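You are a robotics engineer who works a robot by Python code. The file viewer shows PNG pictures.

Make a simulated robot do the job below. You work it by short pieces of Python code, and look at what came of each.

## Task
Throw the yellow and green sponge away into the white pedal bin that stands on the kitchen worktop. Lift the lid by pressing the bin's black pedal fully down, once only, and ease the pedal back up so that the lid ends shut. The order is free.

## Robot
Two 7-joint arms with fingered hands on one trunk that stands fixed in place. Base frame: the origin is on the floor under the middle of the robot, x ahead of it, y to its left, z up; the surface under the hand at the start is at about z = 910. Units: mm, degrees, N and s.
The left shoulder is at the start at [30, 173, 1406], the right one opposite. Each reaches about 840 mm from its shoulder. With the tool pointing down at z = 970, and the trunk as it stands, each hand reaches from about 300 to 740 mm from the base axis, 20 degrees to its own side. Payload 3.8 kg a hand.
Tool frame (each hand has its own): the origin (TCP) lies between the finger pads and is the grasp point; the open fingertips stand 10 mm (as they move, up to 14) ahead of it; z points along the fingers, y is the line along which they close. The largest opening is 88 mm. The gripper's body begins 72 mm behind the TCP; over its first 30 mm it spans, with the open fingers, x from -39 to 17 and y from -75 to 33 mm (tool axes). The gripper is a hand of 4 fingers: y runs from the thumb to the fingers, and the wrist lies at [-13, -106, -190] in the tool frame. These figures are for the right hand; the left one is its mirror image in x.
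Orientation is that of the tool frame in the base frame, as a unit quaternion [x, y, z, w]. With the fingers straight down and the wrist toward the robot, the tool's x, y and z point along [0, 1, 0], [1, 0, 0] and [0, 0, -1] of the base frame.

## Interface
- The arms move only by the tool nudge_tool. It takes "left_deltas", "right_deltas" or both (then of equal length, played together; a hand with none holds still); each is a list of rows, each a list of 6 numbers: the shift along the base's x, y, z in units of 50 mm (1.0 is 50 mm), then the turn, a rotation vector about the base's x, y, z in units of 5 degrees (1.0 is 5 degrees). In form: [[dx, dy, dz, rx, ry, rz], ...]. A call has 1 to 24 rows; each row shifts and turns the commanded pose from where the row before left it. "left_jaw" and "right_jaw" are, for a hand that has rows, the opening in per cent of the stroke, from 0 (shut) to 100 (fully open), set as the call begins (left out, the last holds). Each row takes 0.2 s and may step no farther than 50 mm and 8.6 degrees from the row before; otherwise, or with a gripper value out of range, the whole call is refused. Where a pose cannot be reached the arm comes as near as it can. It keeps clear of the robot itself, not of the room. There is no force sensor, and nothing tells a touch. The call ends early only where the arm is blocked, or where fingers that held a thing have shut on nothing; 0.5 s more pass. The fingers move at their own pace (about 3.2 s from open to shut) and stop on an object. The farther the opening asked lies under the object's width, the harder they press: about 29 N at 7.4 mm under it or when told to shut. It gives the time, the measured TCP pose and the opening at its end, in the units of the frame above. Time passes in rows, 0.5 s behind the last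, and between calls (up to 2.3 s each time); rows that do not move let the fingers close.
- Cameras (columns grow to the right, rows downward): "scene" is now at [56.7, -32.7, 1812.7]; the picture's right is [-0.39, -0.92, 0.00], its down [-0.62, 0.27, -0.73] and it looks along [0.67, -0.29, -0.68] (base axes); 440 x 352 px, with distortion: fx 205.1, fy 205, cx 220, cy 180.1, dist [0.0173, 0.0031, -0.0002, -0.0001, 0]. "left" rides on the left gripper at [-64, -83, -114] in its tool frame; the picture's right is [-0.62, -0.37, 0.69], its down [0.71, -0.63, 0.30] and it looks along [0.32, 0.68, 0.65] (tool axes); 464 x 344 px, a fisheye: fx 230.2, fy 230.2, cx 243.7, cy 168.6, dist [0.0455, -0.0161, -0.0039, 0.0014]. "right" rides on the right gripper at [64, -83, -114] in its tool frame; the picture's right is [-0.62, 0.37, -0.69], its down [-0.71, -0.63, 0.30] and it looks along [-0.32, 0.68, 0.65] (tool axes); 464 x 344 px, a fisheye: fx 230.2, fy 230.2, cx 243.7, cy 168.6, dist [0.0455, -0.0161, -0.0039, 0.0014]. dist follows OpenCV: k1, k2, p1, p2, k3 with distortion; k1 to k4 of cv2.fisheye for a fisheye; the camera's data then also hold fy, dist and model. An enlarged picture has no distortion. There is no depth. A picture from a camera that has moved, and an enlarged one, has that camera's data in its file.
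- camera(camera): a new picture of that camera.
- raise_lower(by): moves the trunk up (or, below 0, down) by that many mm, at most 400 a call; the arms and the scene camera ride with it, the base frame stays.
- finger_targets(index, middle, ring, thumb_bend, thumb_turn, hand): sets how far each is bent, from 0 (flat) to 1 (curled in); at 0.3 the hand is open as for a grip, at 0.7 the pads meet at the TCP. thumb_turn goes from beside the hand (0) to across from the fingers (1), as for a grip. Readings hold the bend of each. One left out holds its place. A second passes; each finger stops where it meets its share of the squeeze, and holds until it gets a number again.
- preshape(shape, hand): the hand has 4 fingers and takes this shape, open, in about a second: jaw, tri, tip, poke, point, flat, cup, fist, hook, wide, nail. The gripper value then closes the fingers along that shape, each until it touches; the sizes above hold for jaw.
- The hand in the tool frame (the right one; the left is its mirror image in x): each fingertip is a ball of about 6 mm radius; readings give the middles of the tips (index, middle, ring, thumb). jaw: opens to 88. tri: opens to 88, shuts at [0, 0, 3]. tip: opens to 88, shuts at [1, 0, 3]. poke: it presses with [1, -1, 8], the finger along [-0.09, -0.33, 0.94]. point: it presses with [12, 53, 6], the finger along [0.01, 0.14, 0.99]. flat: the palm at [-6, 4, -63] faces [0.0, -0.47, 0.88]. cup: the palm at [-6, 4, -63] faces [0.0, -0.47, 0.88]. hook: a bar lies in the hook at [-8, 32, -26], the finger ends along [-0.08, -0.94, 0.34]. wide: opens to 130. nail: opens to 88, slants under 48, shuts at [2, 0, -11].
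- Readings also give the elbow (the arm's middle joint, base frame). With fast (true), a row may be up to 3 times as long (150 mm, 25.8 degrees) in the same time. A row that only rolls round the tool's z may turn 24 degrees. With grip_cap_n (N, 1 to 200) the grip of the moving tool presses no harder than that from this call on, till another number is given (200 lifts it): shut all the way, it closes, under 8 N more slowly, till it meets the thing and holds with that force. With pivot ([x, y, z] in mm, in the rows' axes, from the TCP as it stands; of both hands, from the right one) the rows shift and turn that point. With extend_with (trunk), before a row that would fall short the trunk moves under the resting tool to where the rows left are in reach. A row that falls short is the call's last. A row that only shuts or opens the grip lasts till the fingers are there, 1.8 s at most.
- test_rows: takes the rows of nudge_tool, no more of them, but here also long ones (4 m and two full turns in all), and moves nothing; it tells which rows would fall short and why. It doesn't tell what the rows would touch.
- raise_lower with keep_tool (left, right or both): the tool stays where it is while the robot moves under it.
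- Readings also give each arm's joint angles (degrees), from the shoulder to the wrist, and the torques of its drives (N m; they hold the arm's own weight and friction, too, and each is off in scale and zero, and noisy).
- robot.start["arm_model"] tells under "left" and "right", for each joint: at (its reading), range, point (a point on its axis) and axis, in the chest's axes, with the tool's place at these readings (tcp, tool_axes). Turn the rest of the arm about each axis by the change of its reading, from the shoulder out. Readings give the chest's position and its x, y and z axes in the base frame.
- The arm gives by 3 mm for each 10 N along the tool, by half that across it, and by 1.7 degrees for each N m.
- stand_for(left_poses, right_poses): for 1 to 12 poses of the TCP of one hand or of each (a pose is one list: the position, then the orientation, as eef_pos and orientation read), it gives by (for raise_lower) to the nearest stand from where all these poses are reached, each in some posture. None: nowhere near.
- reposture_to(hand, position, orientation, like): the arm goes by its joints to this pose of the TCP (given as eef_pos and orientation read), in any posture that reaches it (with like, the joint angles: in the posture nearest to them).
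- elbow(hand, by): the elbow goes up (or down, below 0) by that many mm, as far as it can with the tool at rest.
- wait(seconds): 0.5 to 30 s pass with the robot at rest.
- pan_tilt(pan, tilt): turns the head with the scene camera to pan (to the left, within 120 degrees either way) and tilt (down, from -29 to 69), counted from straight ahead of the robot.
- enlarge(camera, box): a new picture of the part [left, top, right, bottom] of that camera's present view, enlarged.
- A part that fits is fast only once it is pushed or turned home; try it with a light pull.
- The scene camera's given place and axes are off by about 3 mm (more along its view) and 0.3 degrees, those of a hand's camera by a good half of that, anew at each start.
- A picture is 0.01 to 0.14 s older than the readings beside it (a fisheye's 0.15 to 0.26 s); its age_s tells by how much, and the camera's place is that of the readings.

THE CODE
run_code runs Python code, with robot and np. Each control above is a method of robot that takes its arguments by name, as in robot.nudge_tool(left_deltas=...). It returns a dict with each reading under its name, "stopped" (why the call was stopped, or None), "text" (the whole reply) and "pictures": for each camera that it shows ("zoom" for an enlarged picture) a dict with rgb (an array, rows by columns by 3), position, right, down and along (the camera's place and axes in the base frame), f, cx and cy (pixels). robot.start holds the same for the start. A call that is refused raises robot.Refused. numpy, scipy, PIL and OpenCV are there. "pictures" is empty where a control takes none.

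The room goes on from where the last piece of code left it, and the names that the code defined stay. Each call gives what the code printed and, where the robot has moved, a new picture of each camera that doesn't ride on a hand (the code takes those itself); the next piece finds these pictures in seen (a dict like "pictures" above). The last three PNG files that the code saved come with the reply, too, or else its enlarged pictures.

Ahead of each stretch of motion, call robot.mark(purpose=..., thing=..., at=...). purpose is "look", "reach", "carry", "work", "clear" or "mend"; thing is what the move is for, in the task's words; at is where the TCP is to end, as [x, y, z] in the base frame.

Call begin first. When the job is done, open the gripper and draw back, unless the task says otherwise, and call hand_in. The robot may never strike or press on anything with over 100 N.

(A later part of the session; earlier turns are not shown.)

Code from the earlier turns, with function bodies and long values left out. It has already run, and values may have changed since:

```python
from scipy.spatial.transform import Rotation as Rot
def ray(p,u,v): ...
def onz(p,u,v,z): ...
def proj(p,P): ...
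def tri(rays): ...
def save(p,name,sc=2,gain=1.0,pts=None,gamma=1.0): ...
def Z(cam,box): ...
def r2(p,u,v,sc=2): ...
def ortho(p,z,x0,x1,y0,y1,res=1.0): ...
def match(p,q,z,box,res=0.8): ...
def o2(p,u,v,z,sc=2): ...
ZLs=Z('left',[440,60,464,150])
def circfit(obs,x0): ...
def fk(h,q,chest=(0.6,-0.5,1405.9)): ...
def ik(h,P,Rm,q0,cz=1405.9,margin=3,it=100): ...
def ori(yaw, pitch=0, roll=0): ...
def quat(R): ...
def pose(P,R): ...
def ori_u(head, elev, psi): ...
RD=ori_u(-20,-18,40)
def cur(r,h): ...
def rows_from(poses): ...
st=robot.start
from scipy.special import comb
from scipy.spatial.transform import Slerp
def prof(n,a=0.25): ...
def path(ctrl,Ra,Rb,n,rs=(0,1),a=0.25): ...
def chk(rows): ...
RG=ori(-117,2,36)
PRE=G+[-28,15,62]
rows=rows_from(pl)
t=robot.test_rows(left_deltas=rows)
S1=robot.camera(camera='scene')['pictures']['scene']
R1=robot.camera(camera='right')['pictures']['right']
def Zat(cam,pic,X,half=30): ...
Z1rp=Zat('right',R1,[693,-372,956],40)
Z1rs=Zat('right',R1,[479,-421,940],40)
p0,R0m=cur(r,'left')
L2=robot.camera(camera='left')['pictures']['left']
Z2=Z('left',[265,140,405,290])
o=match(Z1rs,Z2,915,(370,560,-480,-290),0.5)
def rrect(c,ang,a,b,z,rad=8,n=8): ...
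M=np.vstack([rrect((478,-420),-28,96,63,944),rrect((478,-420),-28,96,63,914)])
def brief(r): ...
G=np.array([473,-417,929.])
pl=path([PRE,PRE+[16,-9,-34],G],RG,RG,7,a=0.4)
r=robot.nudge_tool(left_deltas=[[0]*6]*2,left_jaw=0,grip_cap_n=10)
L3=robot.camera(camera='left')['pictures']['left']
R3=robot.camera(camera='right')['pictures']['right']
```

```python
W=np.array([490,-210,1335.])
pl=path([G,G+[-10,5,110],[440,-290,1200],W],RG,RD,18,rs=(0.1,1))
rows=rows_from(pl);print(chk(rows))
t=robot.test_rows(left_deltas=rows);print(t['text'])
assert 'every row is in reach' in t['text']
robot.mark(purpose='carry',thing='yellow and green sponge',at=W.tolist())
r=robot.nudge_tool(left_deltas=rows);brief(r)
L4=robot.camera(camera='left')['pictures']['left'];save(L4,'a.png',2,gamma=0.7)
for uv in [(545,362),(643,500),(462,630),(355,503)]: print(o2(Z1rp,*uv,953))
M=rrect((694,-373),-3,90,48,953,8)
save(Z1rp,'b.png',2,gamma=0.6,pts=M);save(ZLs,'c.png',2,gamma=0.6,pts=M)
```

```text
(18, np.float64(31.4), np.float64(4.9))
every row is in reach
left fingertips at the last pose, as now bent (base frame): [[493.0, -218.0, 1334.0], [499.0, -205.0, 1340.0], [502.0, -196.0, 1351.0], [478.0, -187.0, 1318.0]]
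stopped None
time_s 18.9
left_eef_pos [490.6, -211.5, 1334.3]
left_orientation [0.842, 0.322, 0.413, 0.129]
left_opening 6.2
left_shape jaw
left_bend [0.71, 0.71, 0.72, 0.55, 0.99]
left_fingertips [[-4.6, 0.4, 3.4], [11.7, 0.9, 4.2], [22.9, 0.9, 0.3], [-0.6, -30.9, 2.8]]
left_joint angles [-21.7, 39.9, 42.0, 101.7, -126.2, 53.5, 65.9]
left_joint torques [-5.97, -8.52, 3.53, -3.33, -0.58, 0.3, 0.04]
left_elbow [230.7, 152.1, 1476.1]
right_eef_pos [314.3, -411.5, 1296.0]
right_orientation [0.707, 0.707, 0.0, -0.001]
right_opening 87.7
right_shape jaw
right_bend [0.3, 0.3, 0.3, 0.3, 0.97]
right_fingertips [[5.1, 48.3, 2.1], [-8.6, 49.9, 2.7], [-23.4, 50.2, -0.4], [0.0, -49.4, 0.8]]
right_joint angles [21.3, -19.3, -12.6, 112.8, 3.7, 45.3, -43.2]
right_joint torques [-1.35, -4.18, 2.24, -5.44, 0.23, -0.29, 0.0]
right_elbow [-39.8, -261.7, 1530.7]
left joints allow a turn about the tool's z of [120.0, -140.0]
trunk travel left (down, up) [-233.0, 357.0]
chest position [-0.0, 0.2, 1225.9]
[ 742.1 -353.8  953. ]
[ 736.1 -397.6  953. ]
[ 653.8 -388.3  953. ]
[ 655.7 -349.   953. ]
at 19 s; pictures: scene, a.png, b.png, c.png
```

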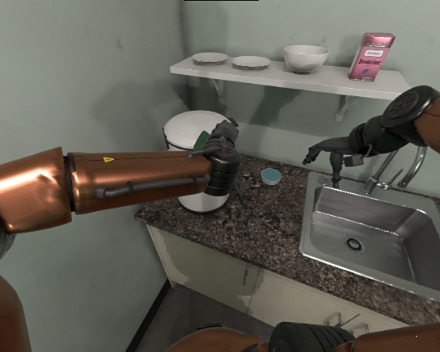

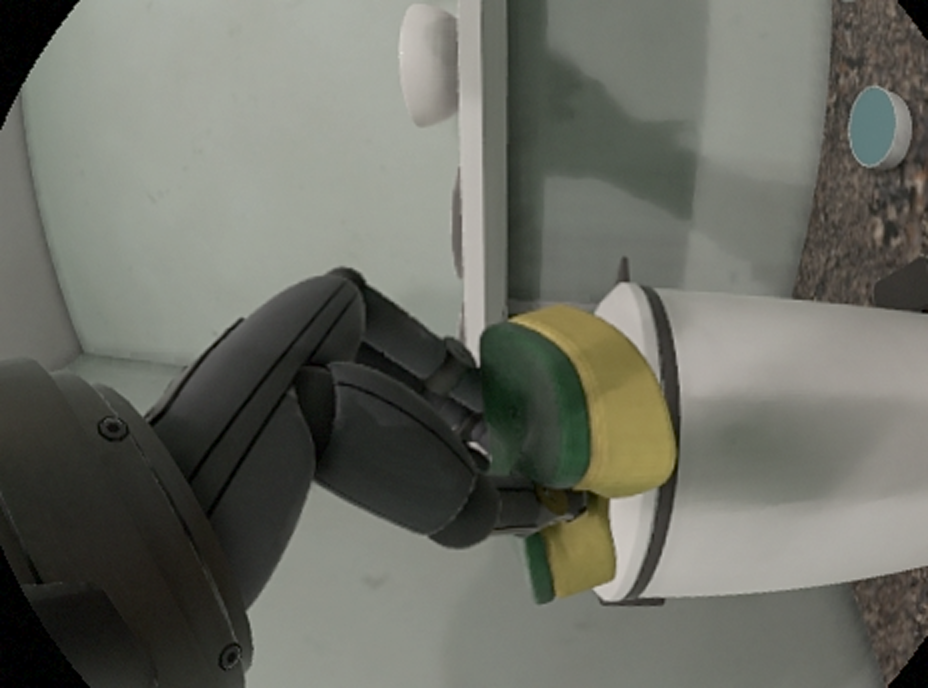

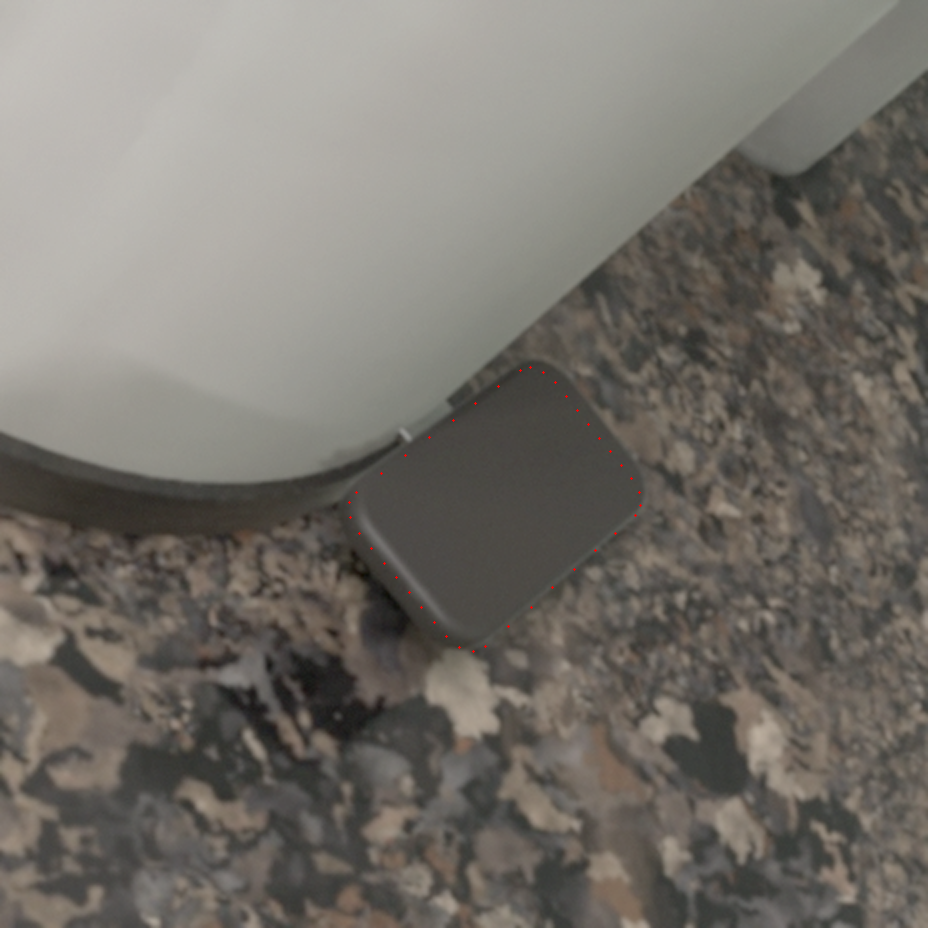

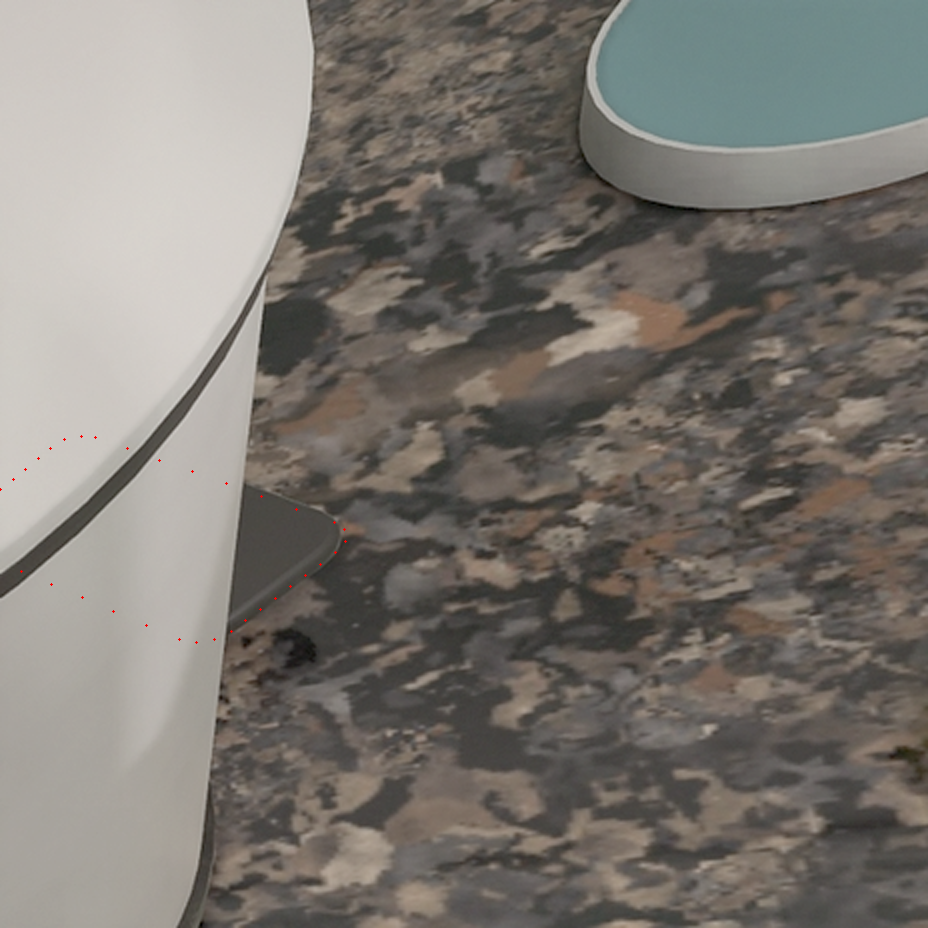

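```python
robot.mark(purpose='reach',thing="bin's black pedal",at=[688,-378,975])
r=robot.preshape(shape='poke',hand='right');brief(r)
R4=robot.camera(camera='right')['pictures']['right'];save(R4,'a.png',2,gamma=0.7)
save(Z('scene',[290,115,370,195]),'b.png',2,gamma=0.6)
for o_ in [(5,20,12),(8,15,10),(8,10,10)]:
    Rm=ori(*o_);print(o_,(np.array(r['right_fingertips'])@Rm.T).round(0).tolist(),Rm@[64,-83,-114],np.linalg.norm(np.array([688,-378,930])+Rm@[-13,-106,-190]-[30,-173,1226]))
```

```text
stopped None
time_s 20.5
left_eef_pos [490.4, -211.6, 1334.3]
left_orientation [0.842, 0.322, 0.413, 0.13]
left_opening 6.2
left_shape jaw
left_bend [0.71, 0.71, 0.72, 0.55, 0.99]
left_fingertips [[-4.6, 0.4, 3.4], [11.7, 0.9, 4.2], [22.9, 0.9, 0.3], [-0.6, -30.9, 2.8]]
left_joint angles [-21.8, 39.9, 41.9, 101.7, -126.2, 53.5, 65.9]
left_joint torques [-5.33, -8.28, 3.49, -3.1, -0.65, 0.3, 0.09]
left_elbow [230.7, 152.1, 1476.1]
right_eef_pos [314.3, -411.4, 1296.1]
right_orientation [0.707, 0.707, 0.0, -0.001]
right_opening 0.3
right_shape poke
right_bend [0.7, 0.9, 0.91, 1.0, 0.88]
right_fingertips [[1.5, 2.4, 3.4], [-7.9, -3.0, -35.0], [-21.1, -6.5, -39.7], [12.1, 3.2, -30.3]]
right_joint angles [21.3, -19.3, -12.6, 112.8, 3.7, 45.3, -43.2]
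right_joint torques [-1.38, -4.17, 2.17, -5.62, 0.19, -0.25, -0.02]
right_elbow [-39.8, -261.7, 1530.7]
trunk travel left (down, up) [-233.0, 357.0]
chest position [-0.0, 0.2, 1225.9]
(5, 20, 12) [[3.0, 2.0, -2.0], [-13.0, -16.0, 30.0], [-15.0, -30.0, 30.0], [-8.0, 5.0, 31.0]] [-123.6   28.2   88.9] 591.6927828931117
(8, 15, 10) [[3.0, 2.0, -2.0], [-9.0, -15.0, 31.0], [-11.0, -30.0, 33.0], [-6.0, 6.0, 32.0]] [-117.    27.2   97.7] 600.3475683988526
(8, 10, 10) [[3.0, 2.0, -3.0], [-7.0, -15.0, 32.0], [-9.0, -29.0, 34.0], [-3.0, 6.0, 32.0]] [-108.2   28.5  107.1] 608.384453358702
at 21 s; pictures: scene, a.png, b.png
```

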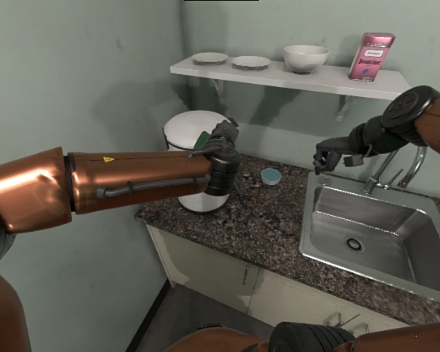

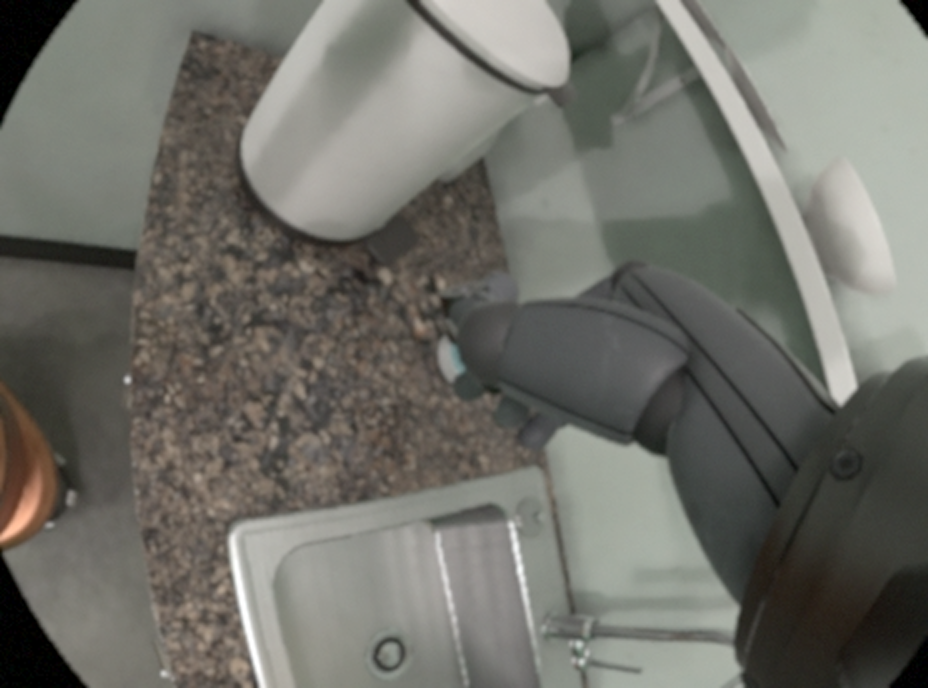

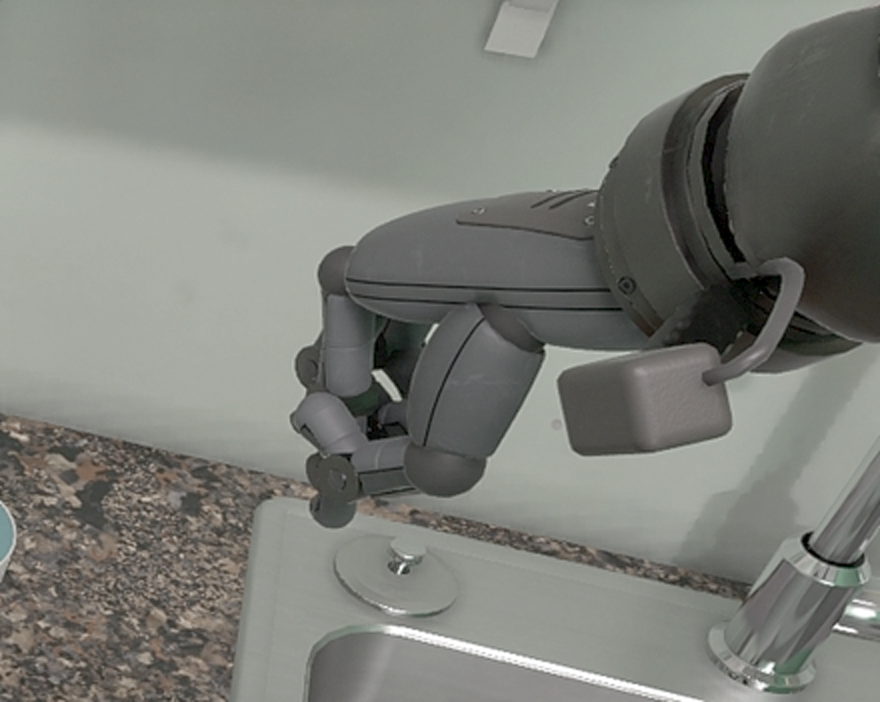

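```python
RP=ori(5,20,12);PH=np.array([688,-378,975.])
p0,R0m=cur(r,'right')
pr=path([p0,[490,-470,1210],[675,-415,1085],PH],R0m,RP,18,rs=(0,0.85),a=0.3)
rows=rows_from(pr);print(chk(rows))
t=robot.test_rows(right_deltas=rows+[[0,0,-1.1,0,0,0]]);print(t['text'])
assert 'every row is in reach' in t['text']
print('camera-bin gap',min(np.linalg.norm((p+Rm@[64,-83,-114])[:2]-[704,-225])-125 for p,Rm in pr))
robot.mark(purpose='reach',thing="bin's black pedal",at=PH.tolist())
r=robot.nudge_tool(right_deltas=rows);brief(r);rH=r
R5=robot.camera(camera='right')['pictures']['right'];save(R5,'a.png',2,gamma=0.6,pts=M)
Z5=Zat('right',R5,[690,-370,950],75);save(Z5,'b.png',2,gamma=0.6,pts=M)
L5=robot.camera(camera='left')['pictures']['left'];save(L5,'c.png',2,gamma=0.7)
```

```text
(18, np.float64(36.7), np.float64(2.0))
every row is in reach
right fingertips at the last pose, as now bent (base frame): [[690.0, -375.0, 920.0], [675.0, -394.0, 951.0], [673.0, -408.0, 952.0], [679.0, -373.0, 953.0]]
camera-bin gap 62.240661007003666
stopped None
time_s 24.8
left_eef_pos [490.6, -211.6, 1334.2]
left_orientation [0.842, 0.322, 0.413, 0.13]
left_opening 6.2
left_shape jaw
left_bend [0.7, 0.71, 0.72, 0.55, 0.99]
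left_fingertips [[-4.6, 0.4, 3.4], [11.7, 0.9, 4.2], [22.9, 0.9, 0.3], [-0.6, -30.9, 2.8]]
left_joint angles [-21.8, 39.9, 41.9, 101.7, -126.2, 53.5, 65.9]
left_joint torques [-5.3, -8.27, 3.46, -3.11, -0.67, 0.31, 0.09]
left_elbow [230.7, 152.1, 1476.1]
right_eef_pos [687.7, -376.1, 975.2]
right_orientation [0.649, 0.733, 0.198, 0.044]
right_opening 0.3
right_shape poke
right_bend [0.71, 0.93, 0.95, 1.0, 1.0]
right_fingertips [[1.9, -0.5, 3.5], [-6.6, -2.8, -39.4], [-21.1, -5.6, -47.1], [5.4, -2.2, -34.7]]
right_joint angles [31.2, 64.1, 2.1, 57.2, 71.1, 27.0, -101.7]
right_joint torques [-5.96, -17.74, 2.12, -4.54, 0.24, 0.38, 0.01]
right_elbow [290.7, -360.1, 1273.8]
right joints allow a turn about the tool's z of [20.0, -20.0]
trunk travel left (down, up) [-233.0, 357.0]
chest position [0.2, 0.2, 1225.9]
at 25 s; pictures: scene, a.png, b.png, c.png
```

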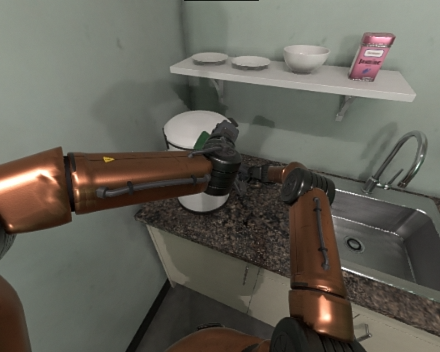

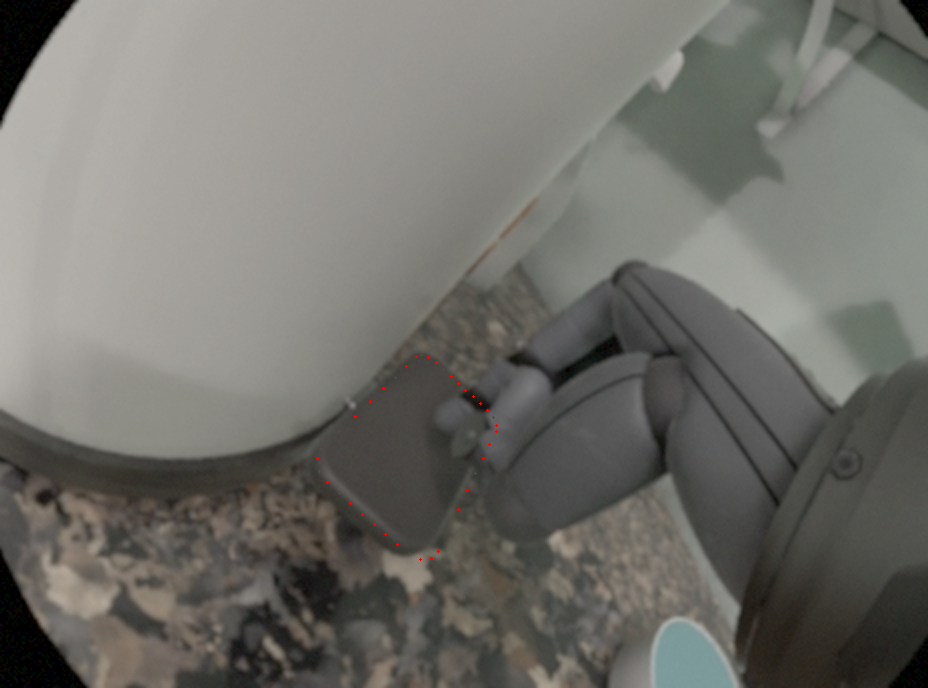

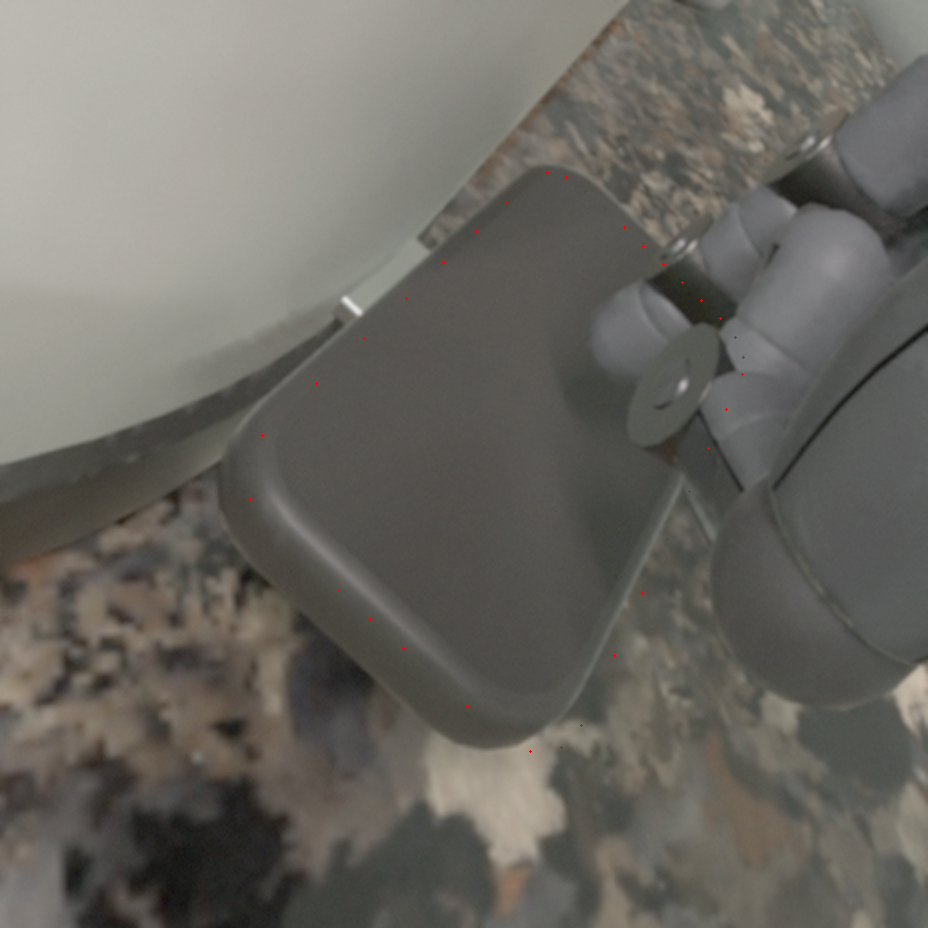

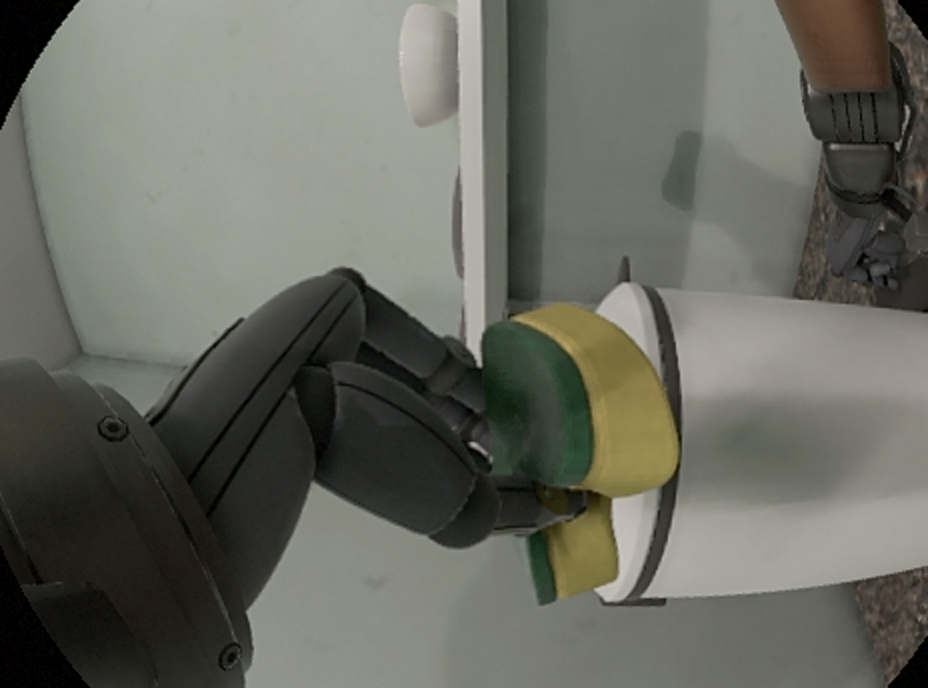

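```python
P1=np.array([689,-378,940.])
pr=path([PH,P1],RP,RP,12,a=0.2)
robot.mark(purpose='work',thing="bin's black pedal",at=P1.tolist())
r=robot.nudge_tool(right_deltas=rows_from(pr));
def state(r):
    p,Rm=cur(r,'right');tip=p+Rm@r['right_fingertips'][0]
    _,_,pts,ax=fk('right',r['right_joint angles'],r['chest position'])
    print(r['stopped'],'tcp',p,'tip',tip,r['right_fingertips'][0],'tq',r['right_joint torques'],'Jz',(np.cross(ax,tip-pts)[:,2]).round(0),'chest',r['chest position'],'L',r['left_eef_pos'],r['left_opening'])
def looks():
    Rr=robot.camera(camera='right')['pictures']['right'];Zr=Zat('right',Rr,[690,-370,940],85);save(Zr,'a.png',2,gamma=0.6)
    Ll=robot.camera(camera='left')['pictures']['left'];save(Ll,'b.png',2,gamma=0.7)
    Ss=Z('scene',[110,30,290,190]);save(Ss,'c.png',2)
    return Zr,Ll,Ss
state(r);V1=looks()
```

```text
None tcp [ 689.2 -376.6  950.9] tip [ 688.7 -373.6  949. ] [2.6, -0.9, 2.3] tq [-3.31, -10.1, -0.74, -1.85, -0.52, -0.98, -0.26] Jz [-226. -631.  234. -318.   86.   87.   19.] chest [-1.3, 1.1, 1226.0] L [488.4, -209.4, 1334.8] 6.2
at 28 s; pictures: scene, a.png, b.png, c.png
```

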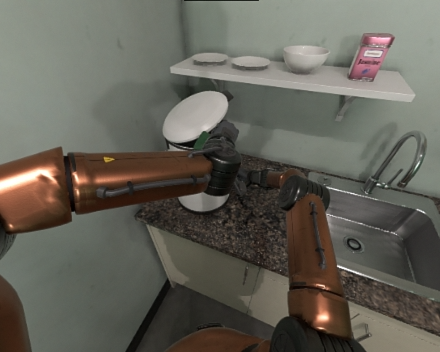

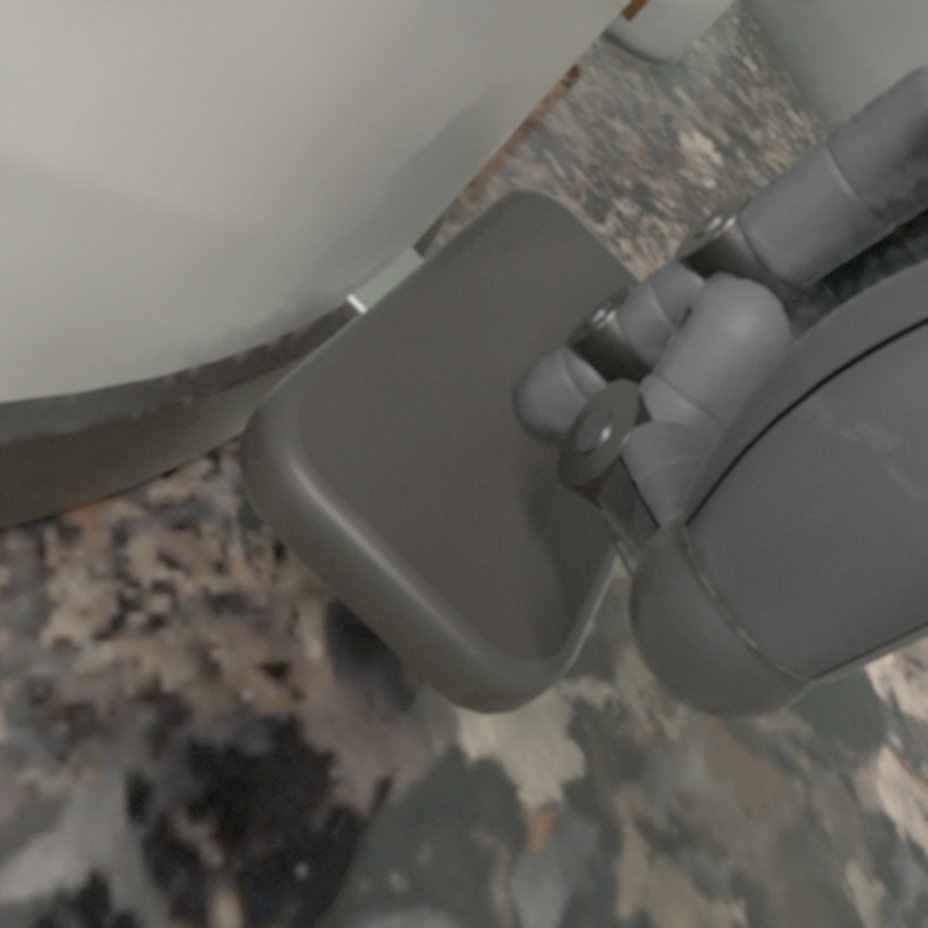

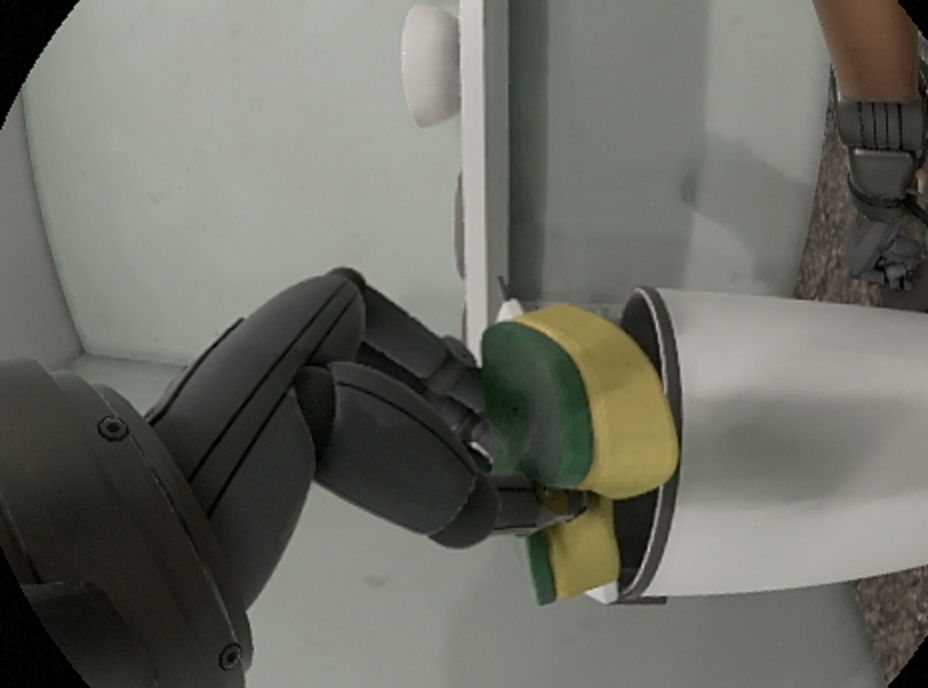

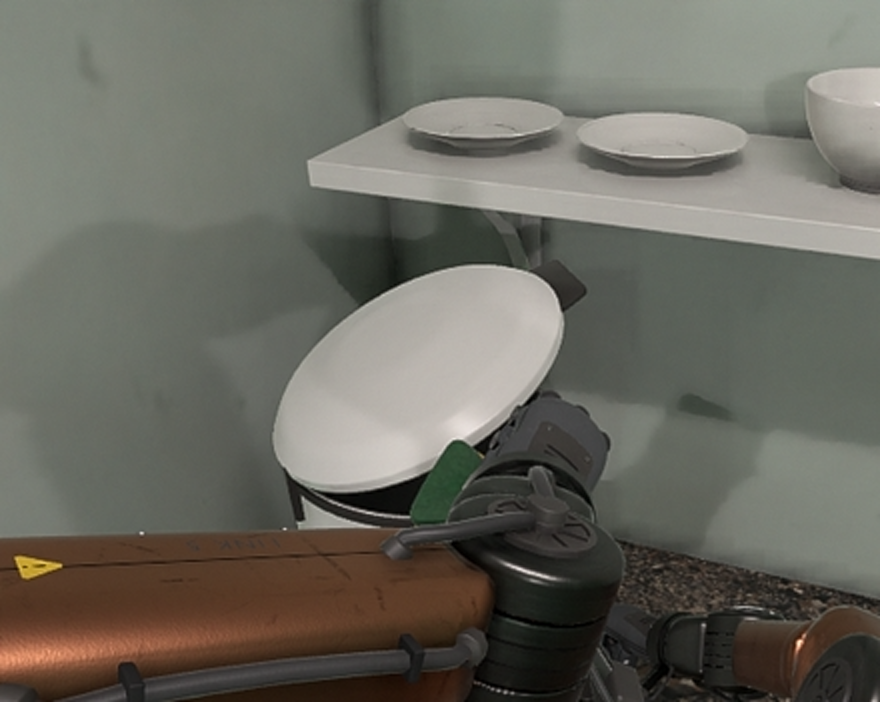

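```python
P2=np.array([690,-378,917.])
pr=path([P1,P2],RP,RP,9,a=0.2)
robot.mark(purpose='work',thing="bin's black pedal",at=[690,-377,930])
r=robot.nudge_tool(right_deltas=rows_from(pr))
state(r);V2=looks()
```

```text
None tcp [ 689.5 -379.   933.3] tip [ 689.5 -376.8  931.1] [1.7, -0.6, 2.5] tq [-1.78, -5.75, -2.61, 0.54, -1.15, -1.84, -0.42] Jz [-227. -633.  229. -317.   86.   86.   17.] chest [-2.5, 0.8, 1225.5] L [486.4, -210.1, 1336.5] 6.2
at 30 s; pictures: scene, a.png, b.png, c.png
```

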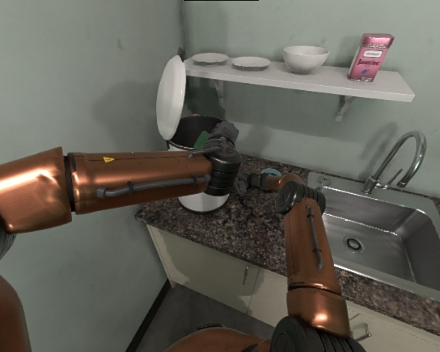

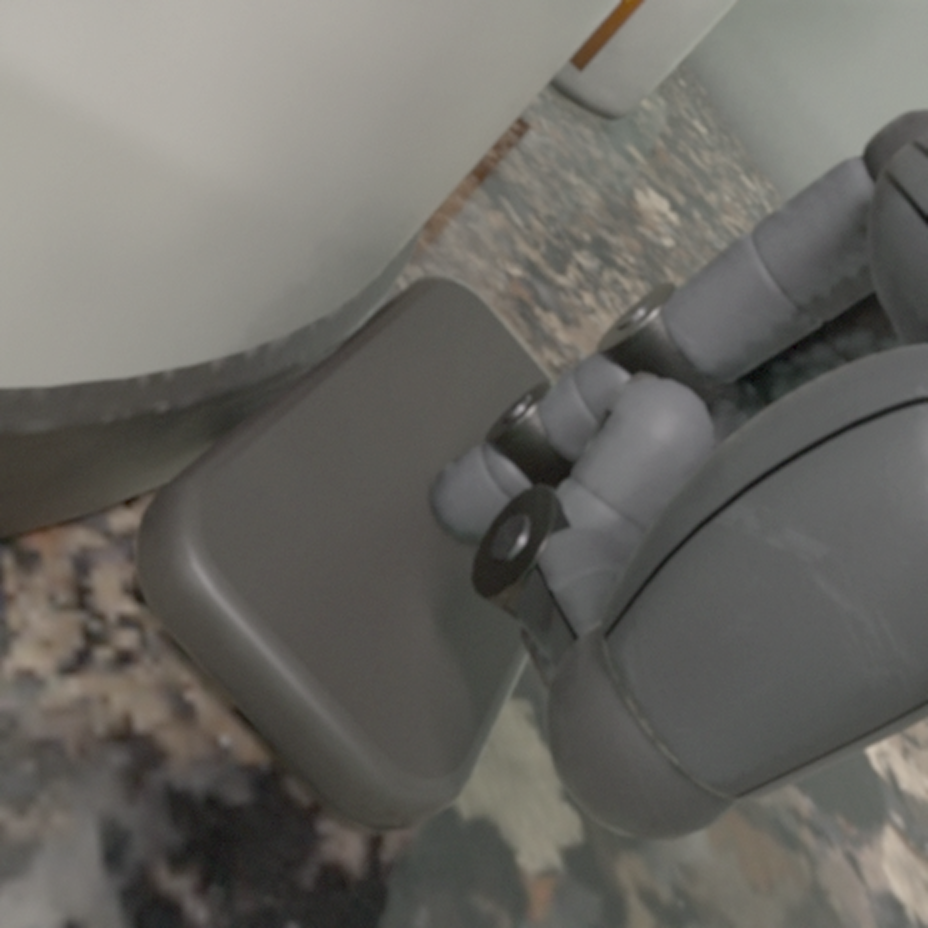

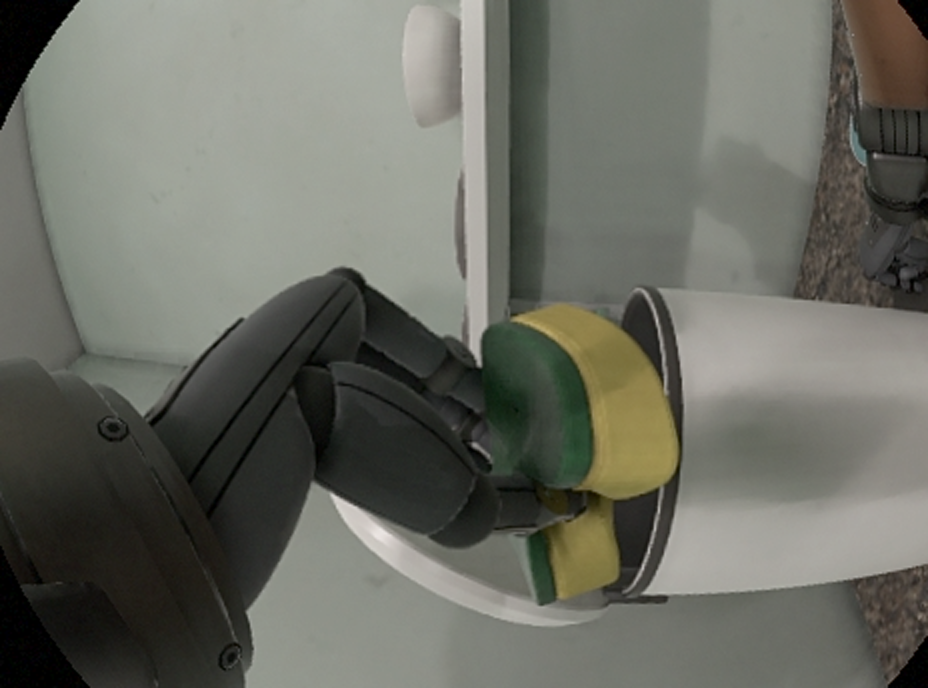

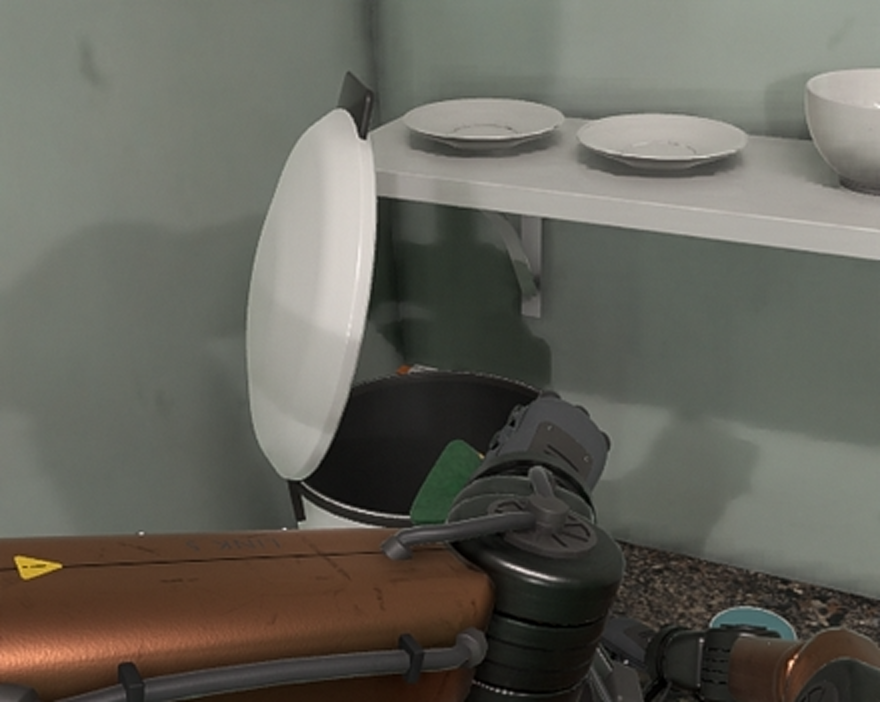

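```python
HC=np.array([710.5,-103,1271.]);HA=np.array([np.cos(np.radians(-3.2)),np.sin(np.radians(-3.2)),0])
def lidpt(P,a): return HC+Rot.from_rotvec(-HA*np.radians(a)).apply(np.array(P,float)-HC)
def lidang(pic,uv,P=(725.8,-366.9,1269.9)):
    A=np.arange(-5,100,.1);d=[np.linalg.norm(proj(pic,lidpt(P,a))[0]-((np.array(uv)+.5)/2-.5)) for a in A];i=np.argmin(d);return round(A[i],1),round(d[i],1)
print(lidang(V1[2],(560,261)),lidang(V2[2],(349,72)))
P3=np.array([690,-377.5,912.])
pr=path([P2,P3],RP,RP,3,a=0.2)
robot.mark(purpose='work',thing="bin's black pedal",at=[690,-378,931])
r=robot.nudge_tool(right_deltas=rows_from(pr))
state(r);V3=looks()
```

```text
(np.float64(23.8), np.float64(1.0)) (np.float64(69.5), np.float64(2.8))
None tcp [ 689.7 -379.   933.2] tip [ 689.7 -376.8  931. ] [1.7, -0.6, 2.5] tq [-1.0, -2.31, -3.6, 2.08, -1.59, -2.22, -0.47] Jz [-228. -634.  230. -318.   86.   87.   17.] chest [-3.6, 1.2, 1225.2] L [487.2, -208.8, 1336.2] 6.2
at 31 s; pictures: scene, a.png, b.png, c.png
```

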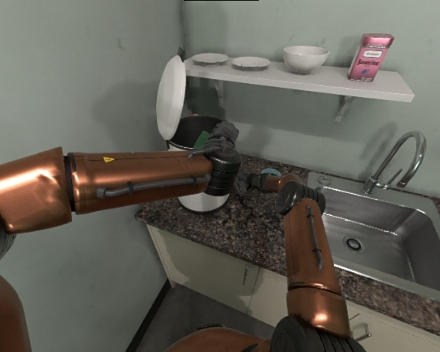

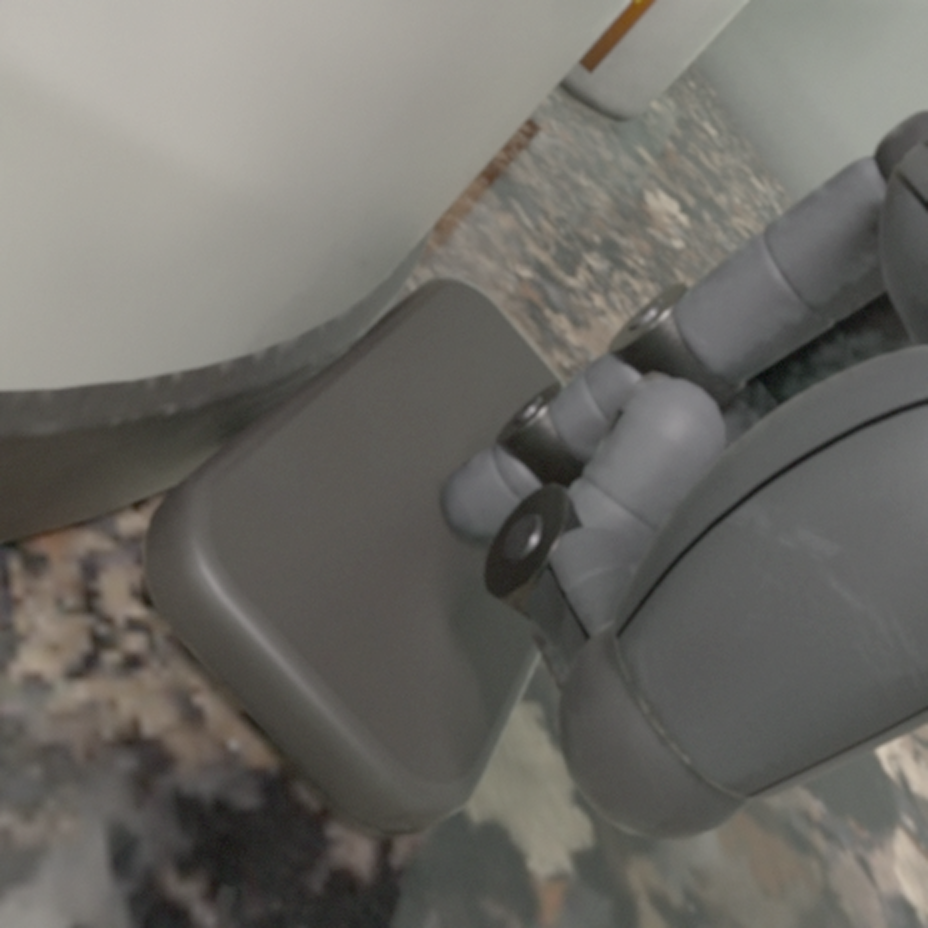

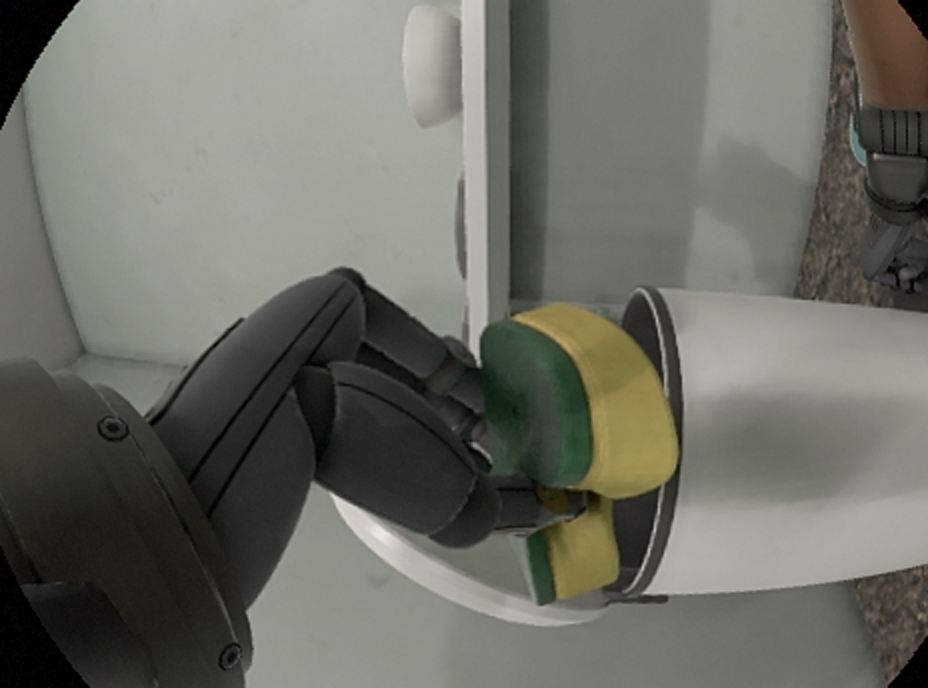

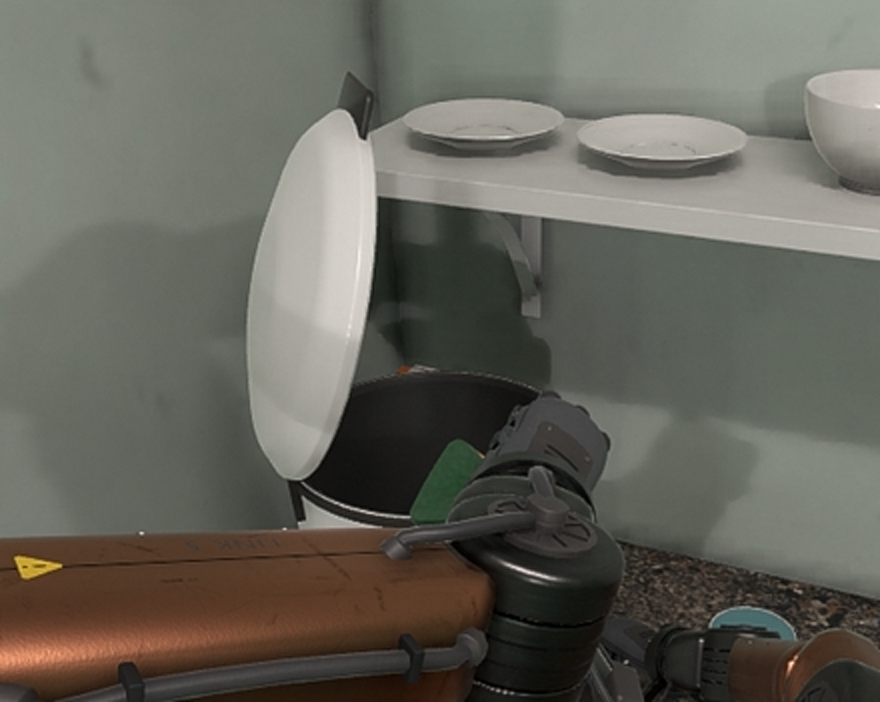

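```python
BC=np.array([703,-226.])
th=np.radians(np.arange(0,360,4))
lid0=np.vstack([np.c_[BC[0]+rr*np.cos(th),BC[1]+rr*np.sin(th),np.full(len(th),1269)] for rr in (127,100,70,40)]+[[[726,-368,1270],[664,-364,1270]]])
lidP=lidpt(lid0,70);rimP=np.vstack([np.c_[BC[0]+rr*np.cos(th),BC[1]+rr*np.sin(th),np.full(len(th),1269)] for rr in (125,117)])
SPH={'wrist':((13,-106,-190),55),'j7':((13,-68,-139),45),'flange':((13,-50,-115),42),'palm':((10,-15,-80),32),'knuck':((10,25,-50),30),'thb':((0,-45,-60),18),'th':((0,-50,-25),12),'tht':((0,-50,1),9),'ft':((8,50,0),22),'cam':((-64,-83,-114),30)}
spg=np.array([[48*a*np.cos(.63)-15*c*np.sin(.63)+4,34*b-10,48*a*np.sin(.63)+15*c*np.cos(.63)+4] for a in(-1,0,1) for b in(-1,0,1) for c in(-1,1)])
def clear(poses):
    out={}
    for n,(c,rad) in SPH.items():
        C=np.array([p+Rm@c for p,Rm in poses])
        out[n]=[int(np.linalg.norm(C[:,None]-Q[None],axis=2).min()-rad) for Q in(lidP,rimP)]
    C=np.vstack([p+spg@Rm.T for p,Rm in poses]);out['sponge']=[int(np.linalg.norm(C[:,None]-Q[None],axis=2).min()) for Q in(lidP,rimP)]
    p,Rm=poses[-1];C=p+spg@Rm.T;out['sp_maxr']=int(np.linalg.norm(C[:,:2]-BC,axis=1).max());out['sp_c']=C.mean(0).round().tolist();out['sp_low']=int(C[:,2].min())
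    out['reach']=int(np.linalg.norm(p+Rm@[13,-106,-190]-[28,174,1226]))
    return out
for Dn,o_ in [((672,-258,1325),(-20,-18,40)),((678,-258,1322),(-20,-16,45)),((680,-255,1320),(-20,-15,55))]:
    pl=path([W,[580,-245,1338],Dn],RD,ori_u(*o_),40);print(Dn,o_,clear(pl))
    print(robot.test_rows(left_deltas=rows_from(pl[::4]))['text'])
save(V3[2],'a.png',2,pts=np.vstack([lidP[:90],rimP,cur(r,'left')[0]+spg@RD.T]))
```

```text
(672, -258, 1325) (-20, -18, 40) {'wrist': [48, 109], 'j7': [29, 79], 'flange': [34, 70], 'palm': [63, 74], 'knuck': [81, 81], 'thb': [72, 55], 'th': [76, 40], 'tht': [80, 29], 'ft': [97, 72], 'cam': [106, 47], 'sponge': [43, 20], 'sp_maxr': 93, 'sp_c': [673.0, -248.0, 1320.0], 'sp_low': 1284, 'reach': 601}
every row is in reach
left fingertips at the last pose, as now bent (base frame): [[673.0, -260.0, 1321.0], [680.0, -250.0, 1329.0], [682.0, -242.0, 1339.0], [660.0, -234.0, 1308.0]]
(678, -258, 1322) (-20, -16, 45) {'wrist': [45, 100], 'j7': [29, 70], 'flange': [36, 63], 'palm': [65, 69], 'knuck': [83, 77], 'thb': [72, 52], 'th': [75, 39], 'tht': [78, 29], 'ft': [98, 71], 'cam': [103, 34], 'sponge': [42, 16], 'sp_maxr': 89, 'sp_c': [679.0, -247.0, 1318.0], 'sp_low': 1279, 'reach': 601}
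every row is in reach
left fingertips at the last pose, as now bent (base frame): [[679.0, -260.0, 1318.0], [686.0, -251.0, 1327.0], [688.0, -244.0, 1338.0], [668.0, -233.0, 1306.0]]
(680, -255, 1320) (-20, -15, 55) {'wrist': [44, 96], 'j7': [29, 66], 'flange': [37, 58], 'palm': [67, 63], 'knuck': [86, 71], 'thb': [70, 50], 'th': [72, 40], 'tht': [74, 31], 'ft': [99, 67], 'cam': [95, 25], 'sponge': [40, 15], 'sp_maxr': 87, 'sp_c': [682.0, -244.0, 1318.0], 'sp_low': 1275, 'reach': 600}
every row is in reach
left fingertips at the last pose, as now bent (base frame): [[681.0, -256.0, 1315.0], [688.0, -249.0, 1327.0], [689.0, -244.0, 1338.0], [672.0, -228.0, 1307.0]]
at 31 s; pictures: scene, a.png
```

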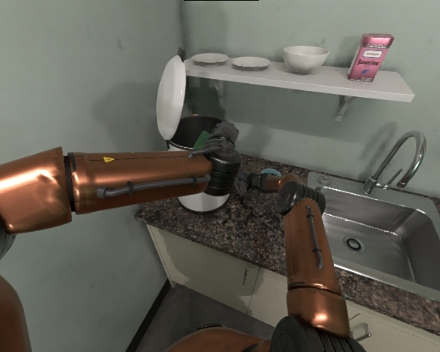

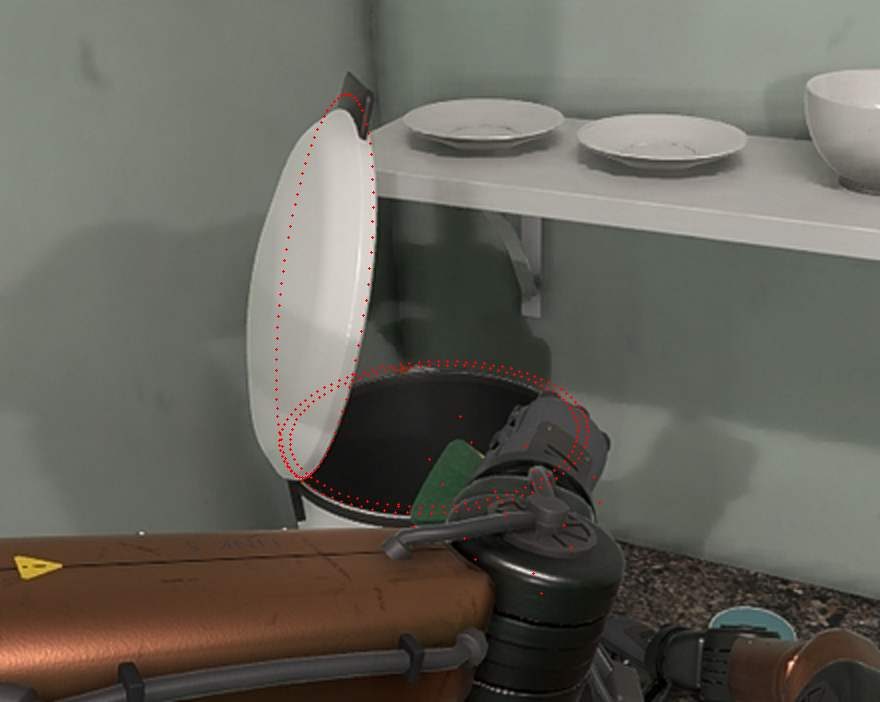

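```python
D=np.array([684,-256,1313.]);RD2=ori_u(-20,-16,48)
pl=path([W,[600,-250,1348],D],RD,RD2,11,a=0.35);print(clear(pl))
rows=rows_from(pl);t=robot.test_rows(left_deltas=rows);print(chk(rows),t['text'])
assert 'every row is in reach' in t['text']
robot.mark(purpose='carry',thing='yellow and green sponge',at=D.tolist())
r=robot.nudge_tool(left_deltas=rows);state(r);print(r['left_fingertips'],r['left_joint angles'])
V4=looks()
```

```text
{'wrist': [39, 90], 'j7': [28, 60], 'flange': [37, 53], 'palm': [64, 61], 'knuck': [82, 72], 'thb': [70, 47], 'th': [72, 41], 'tht': [75, 33], 'ft': [97, 64], 'cam': [101, 23], 'sponge': [40, 19], 'sp_maxr': 84, 'sp_c': [685.0, -245.0, 1309.0], 'sp_low': 1269, 'reach': 603}
(11, np.float64(24.8), np.float64(1.0)) every row is in reach
left fingertips at the last pose, as now bent (base frame): [[685.0, -258.0, 1308.0], [692.0, -249.0, 1319.0], [694.0, -243.0, 1329.0], [675.0, -230.0, 1297.0]]
None tcp [ 694.  -382.3  933.4] tip [ 689.9 -376.5  931.8] [5.9, -4.0, 1.4] tq [-3.13, 2.16, -3.53, 6.84, -2.4, -0.64, -0.35] Jz [-227. -630.  229. -315.   90.   87.   23.] chest [-0.7, -0.5, 1225.6] L [685.5, -259.7, 1311.1] 6.2
[[-4.6, 0.4, 3.4], [11.7, 0.9, 4.2], [22.9, 0.9, 0.3], [-0.6, -30.9, 2.8]] [-28.8, 70.4, 32.5, 42.3, -113.2, 28.6, 24.9]
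at 34 s; pictures: scene, a.png, b.png, c.png
```

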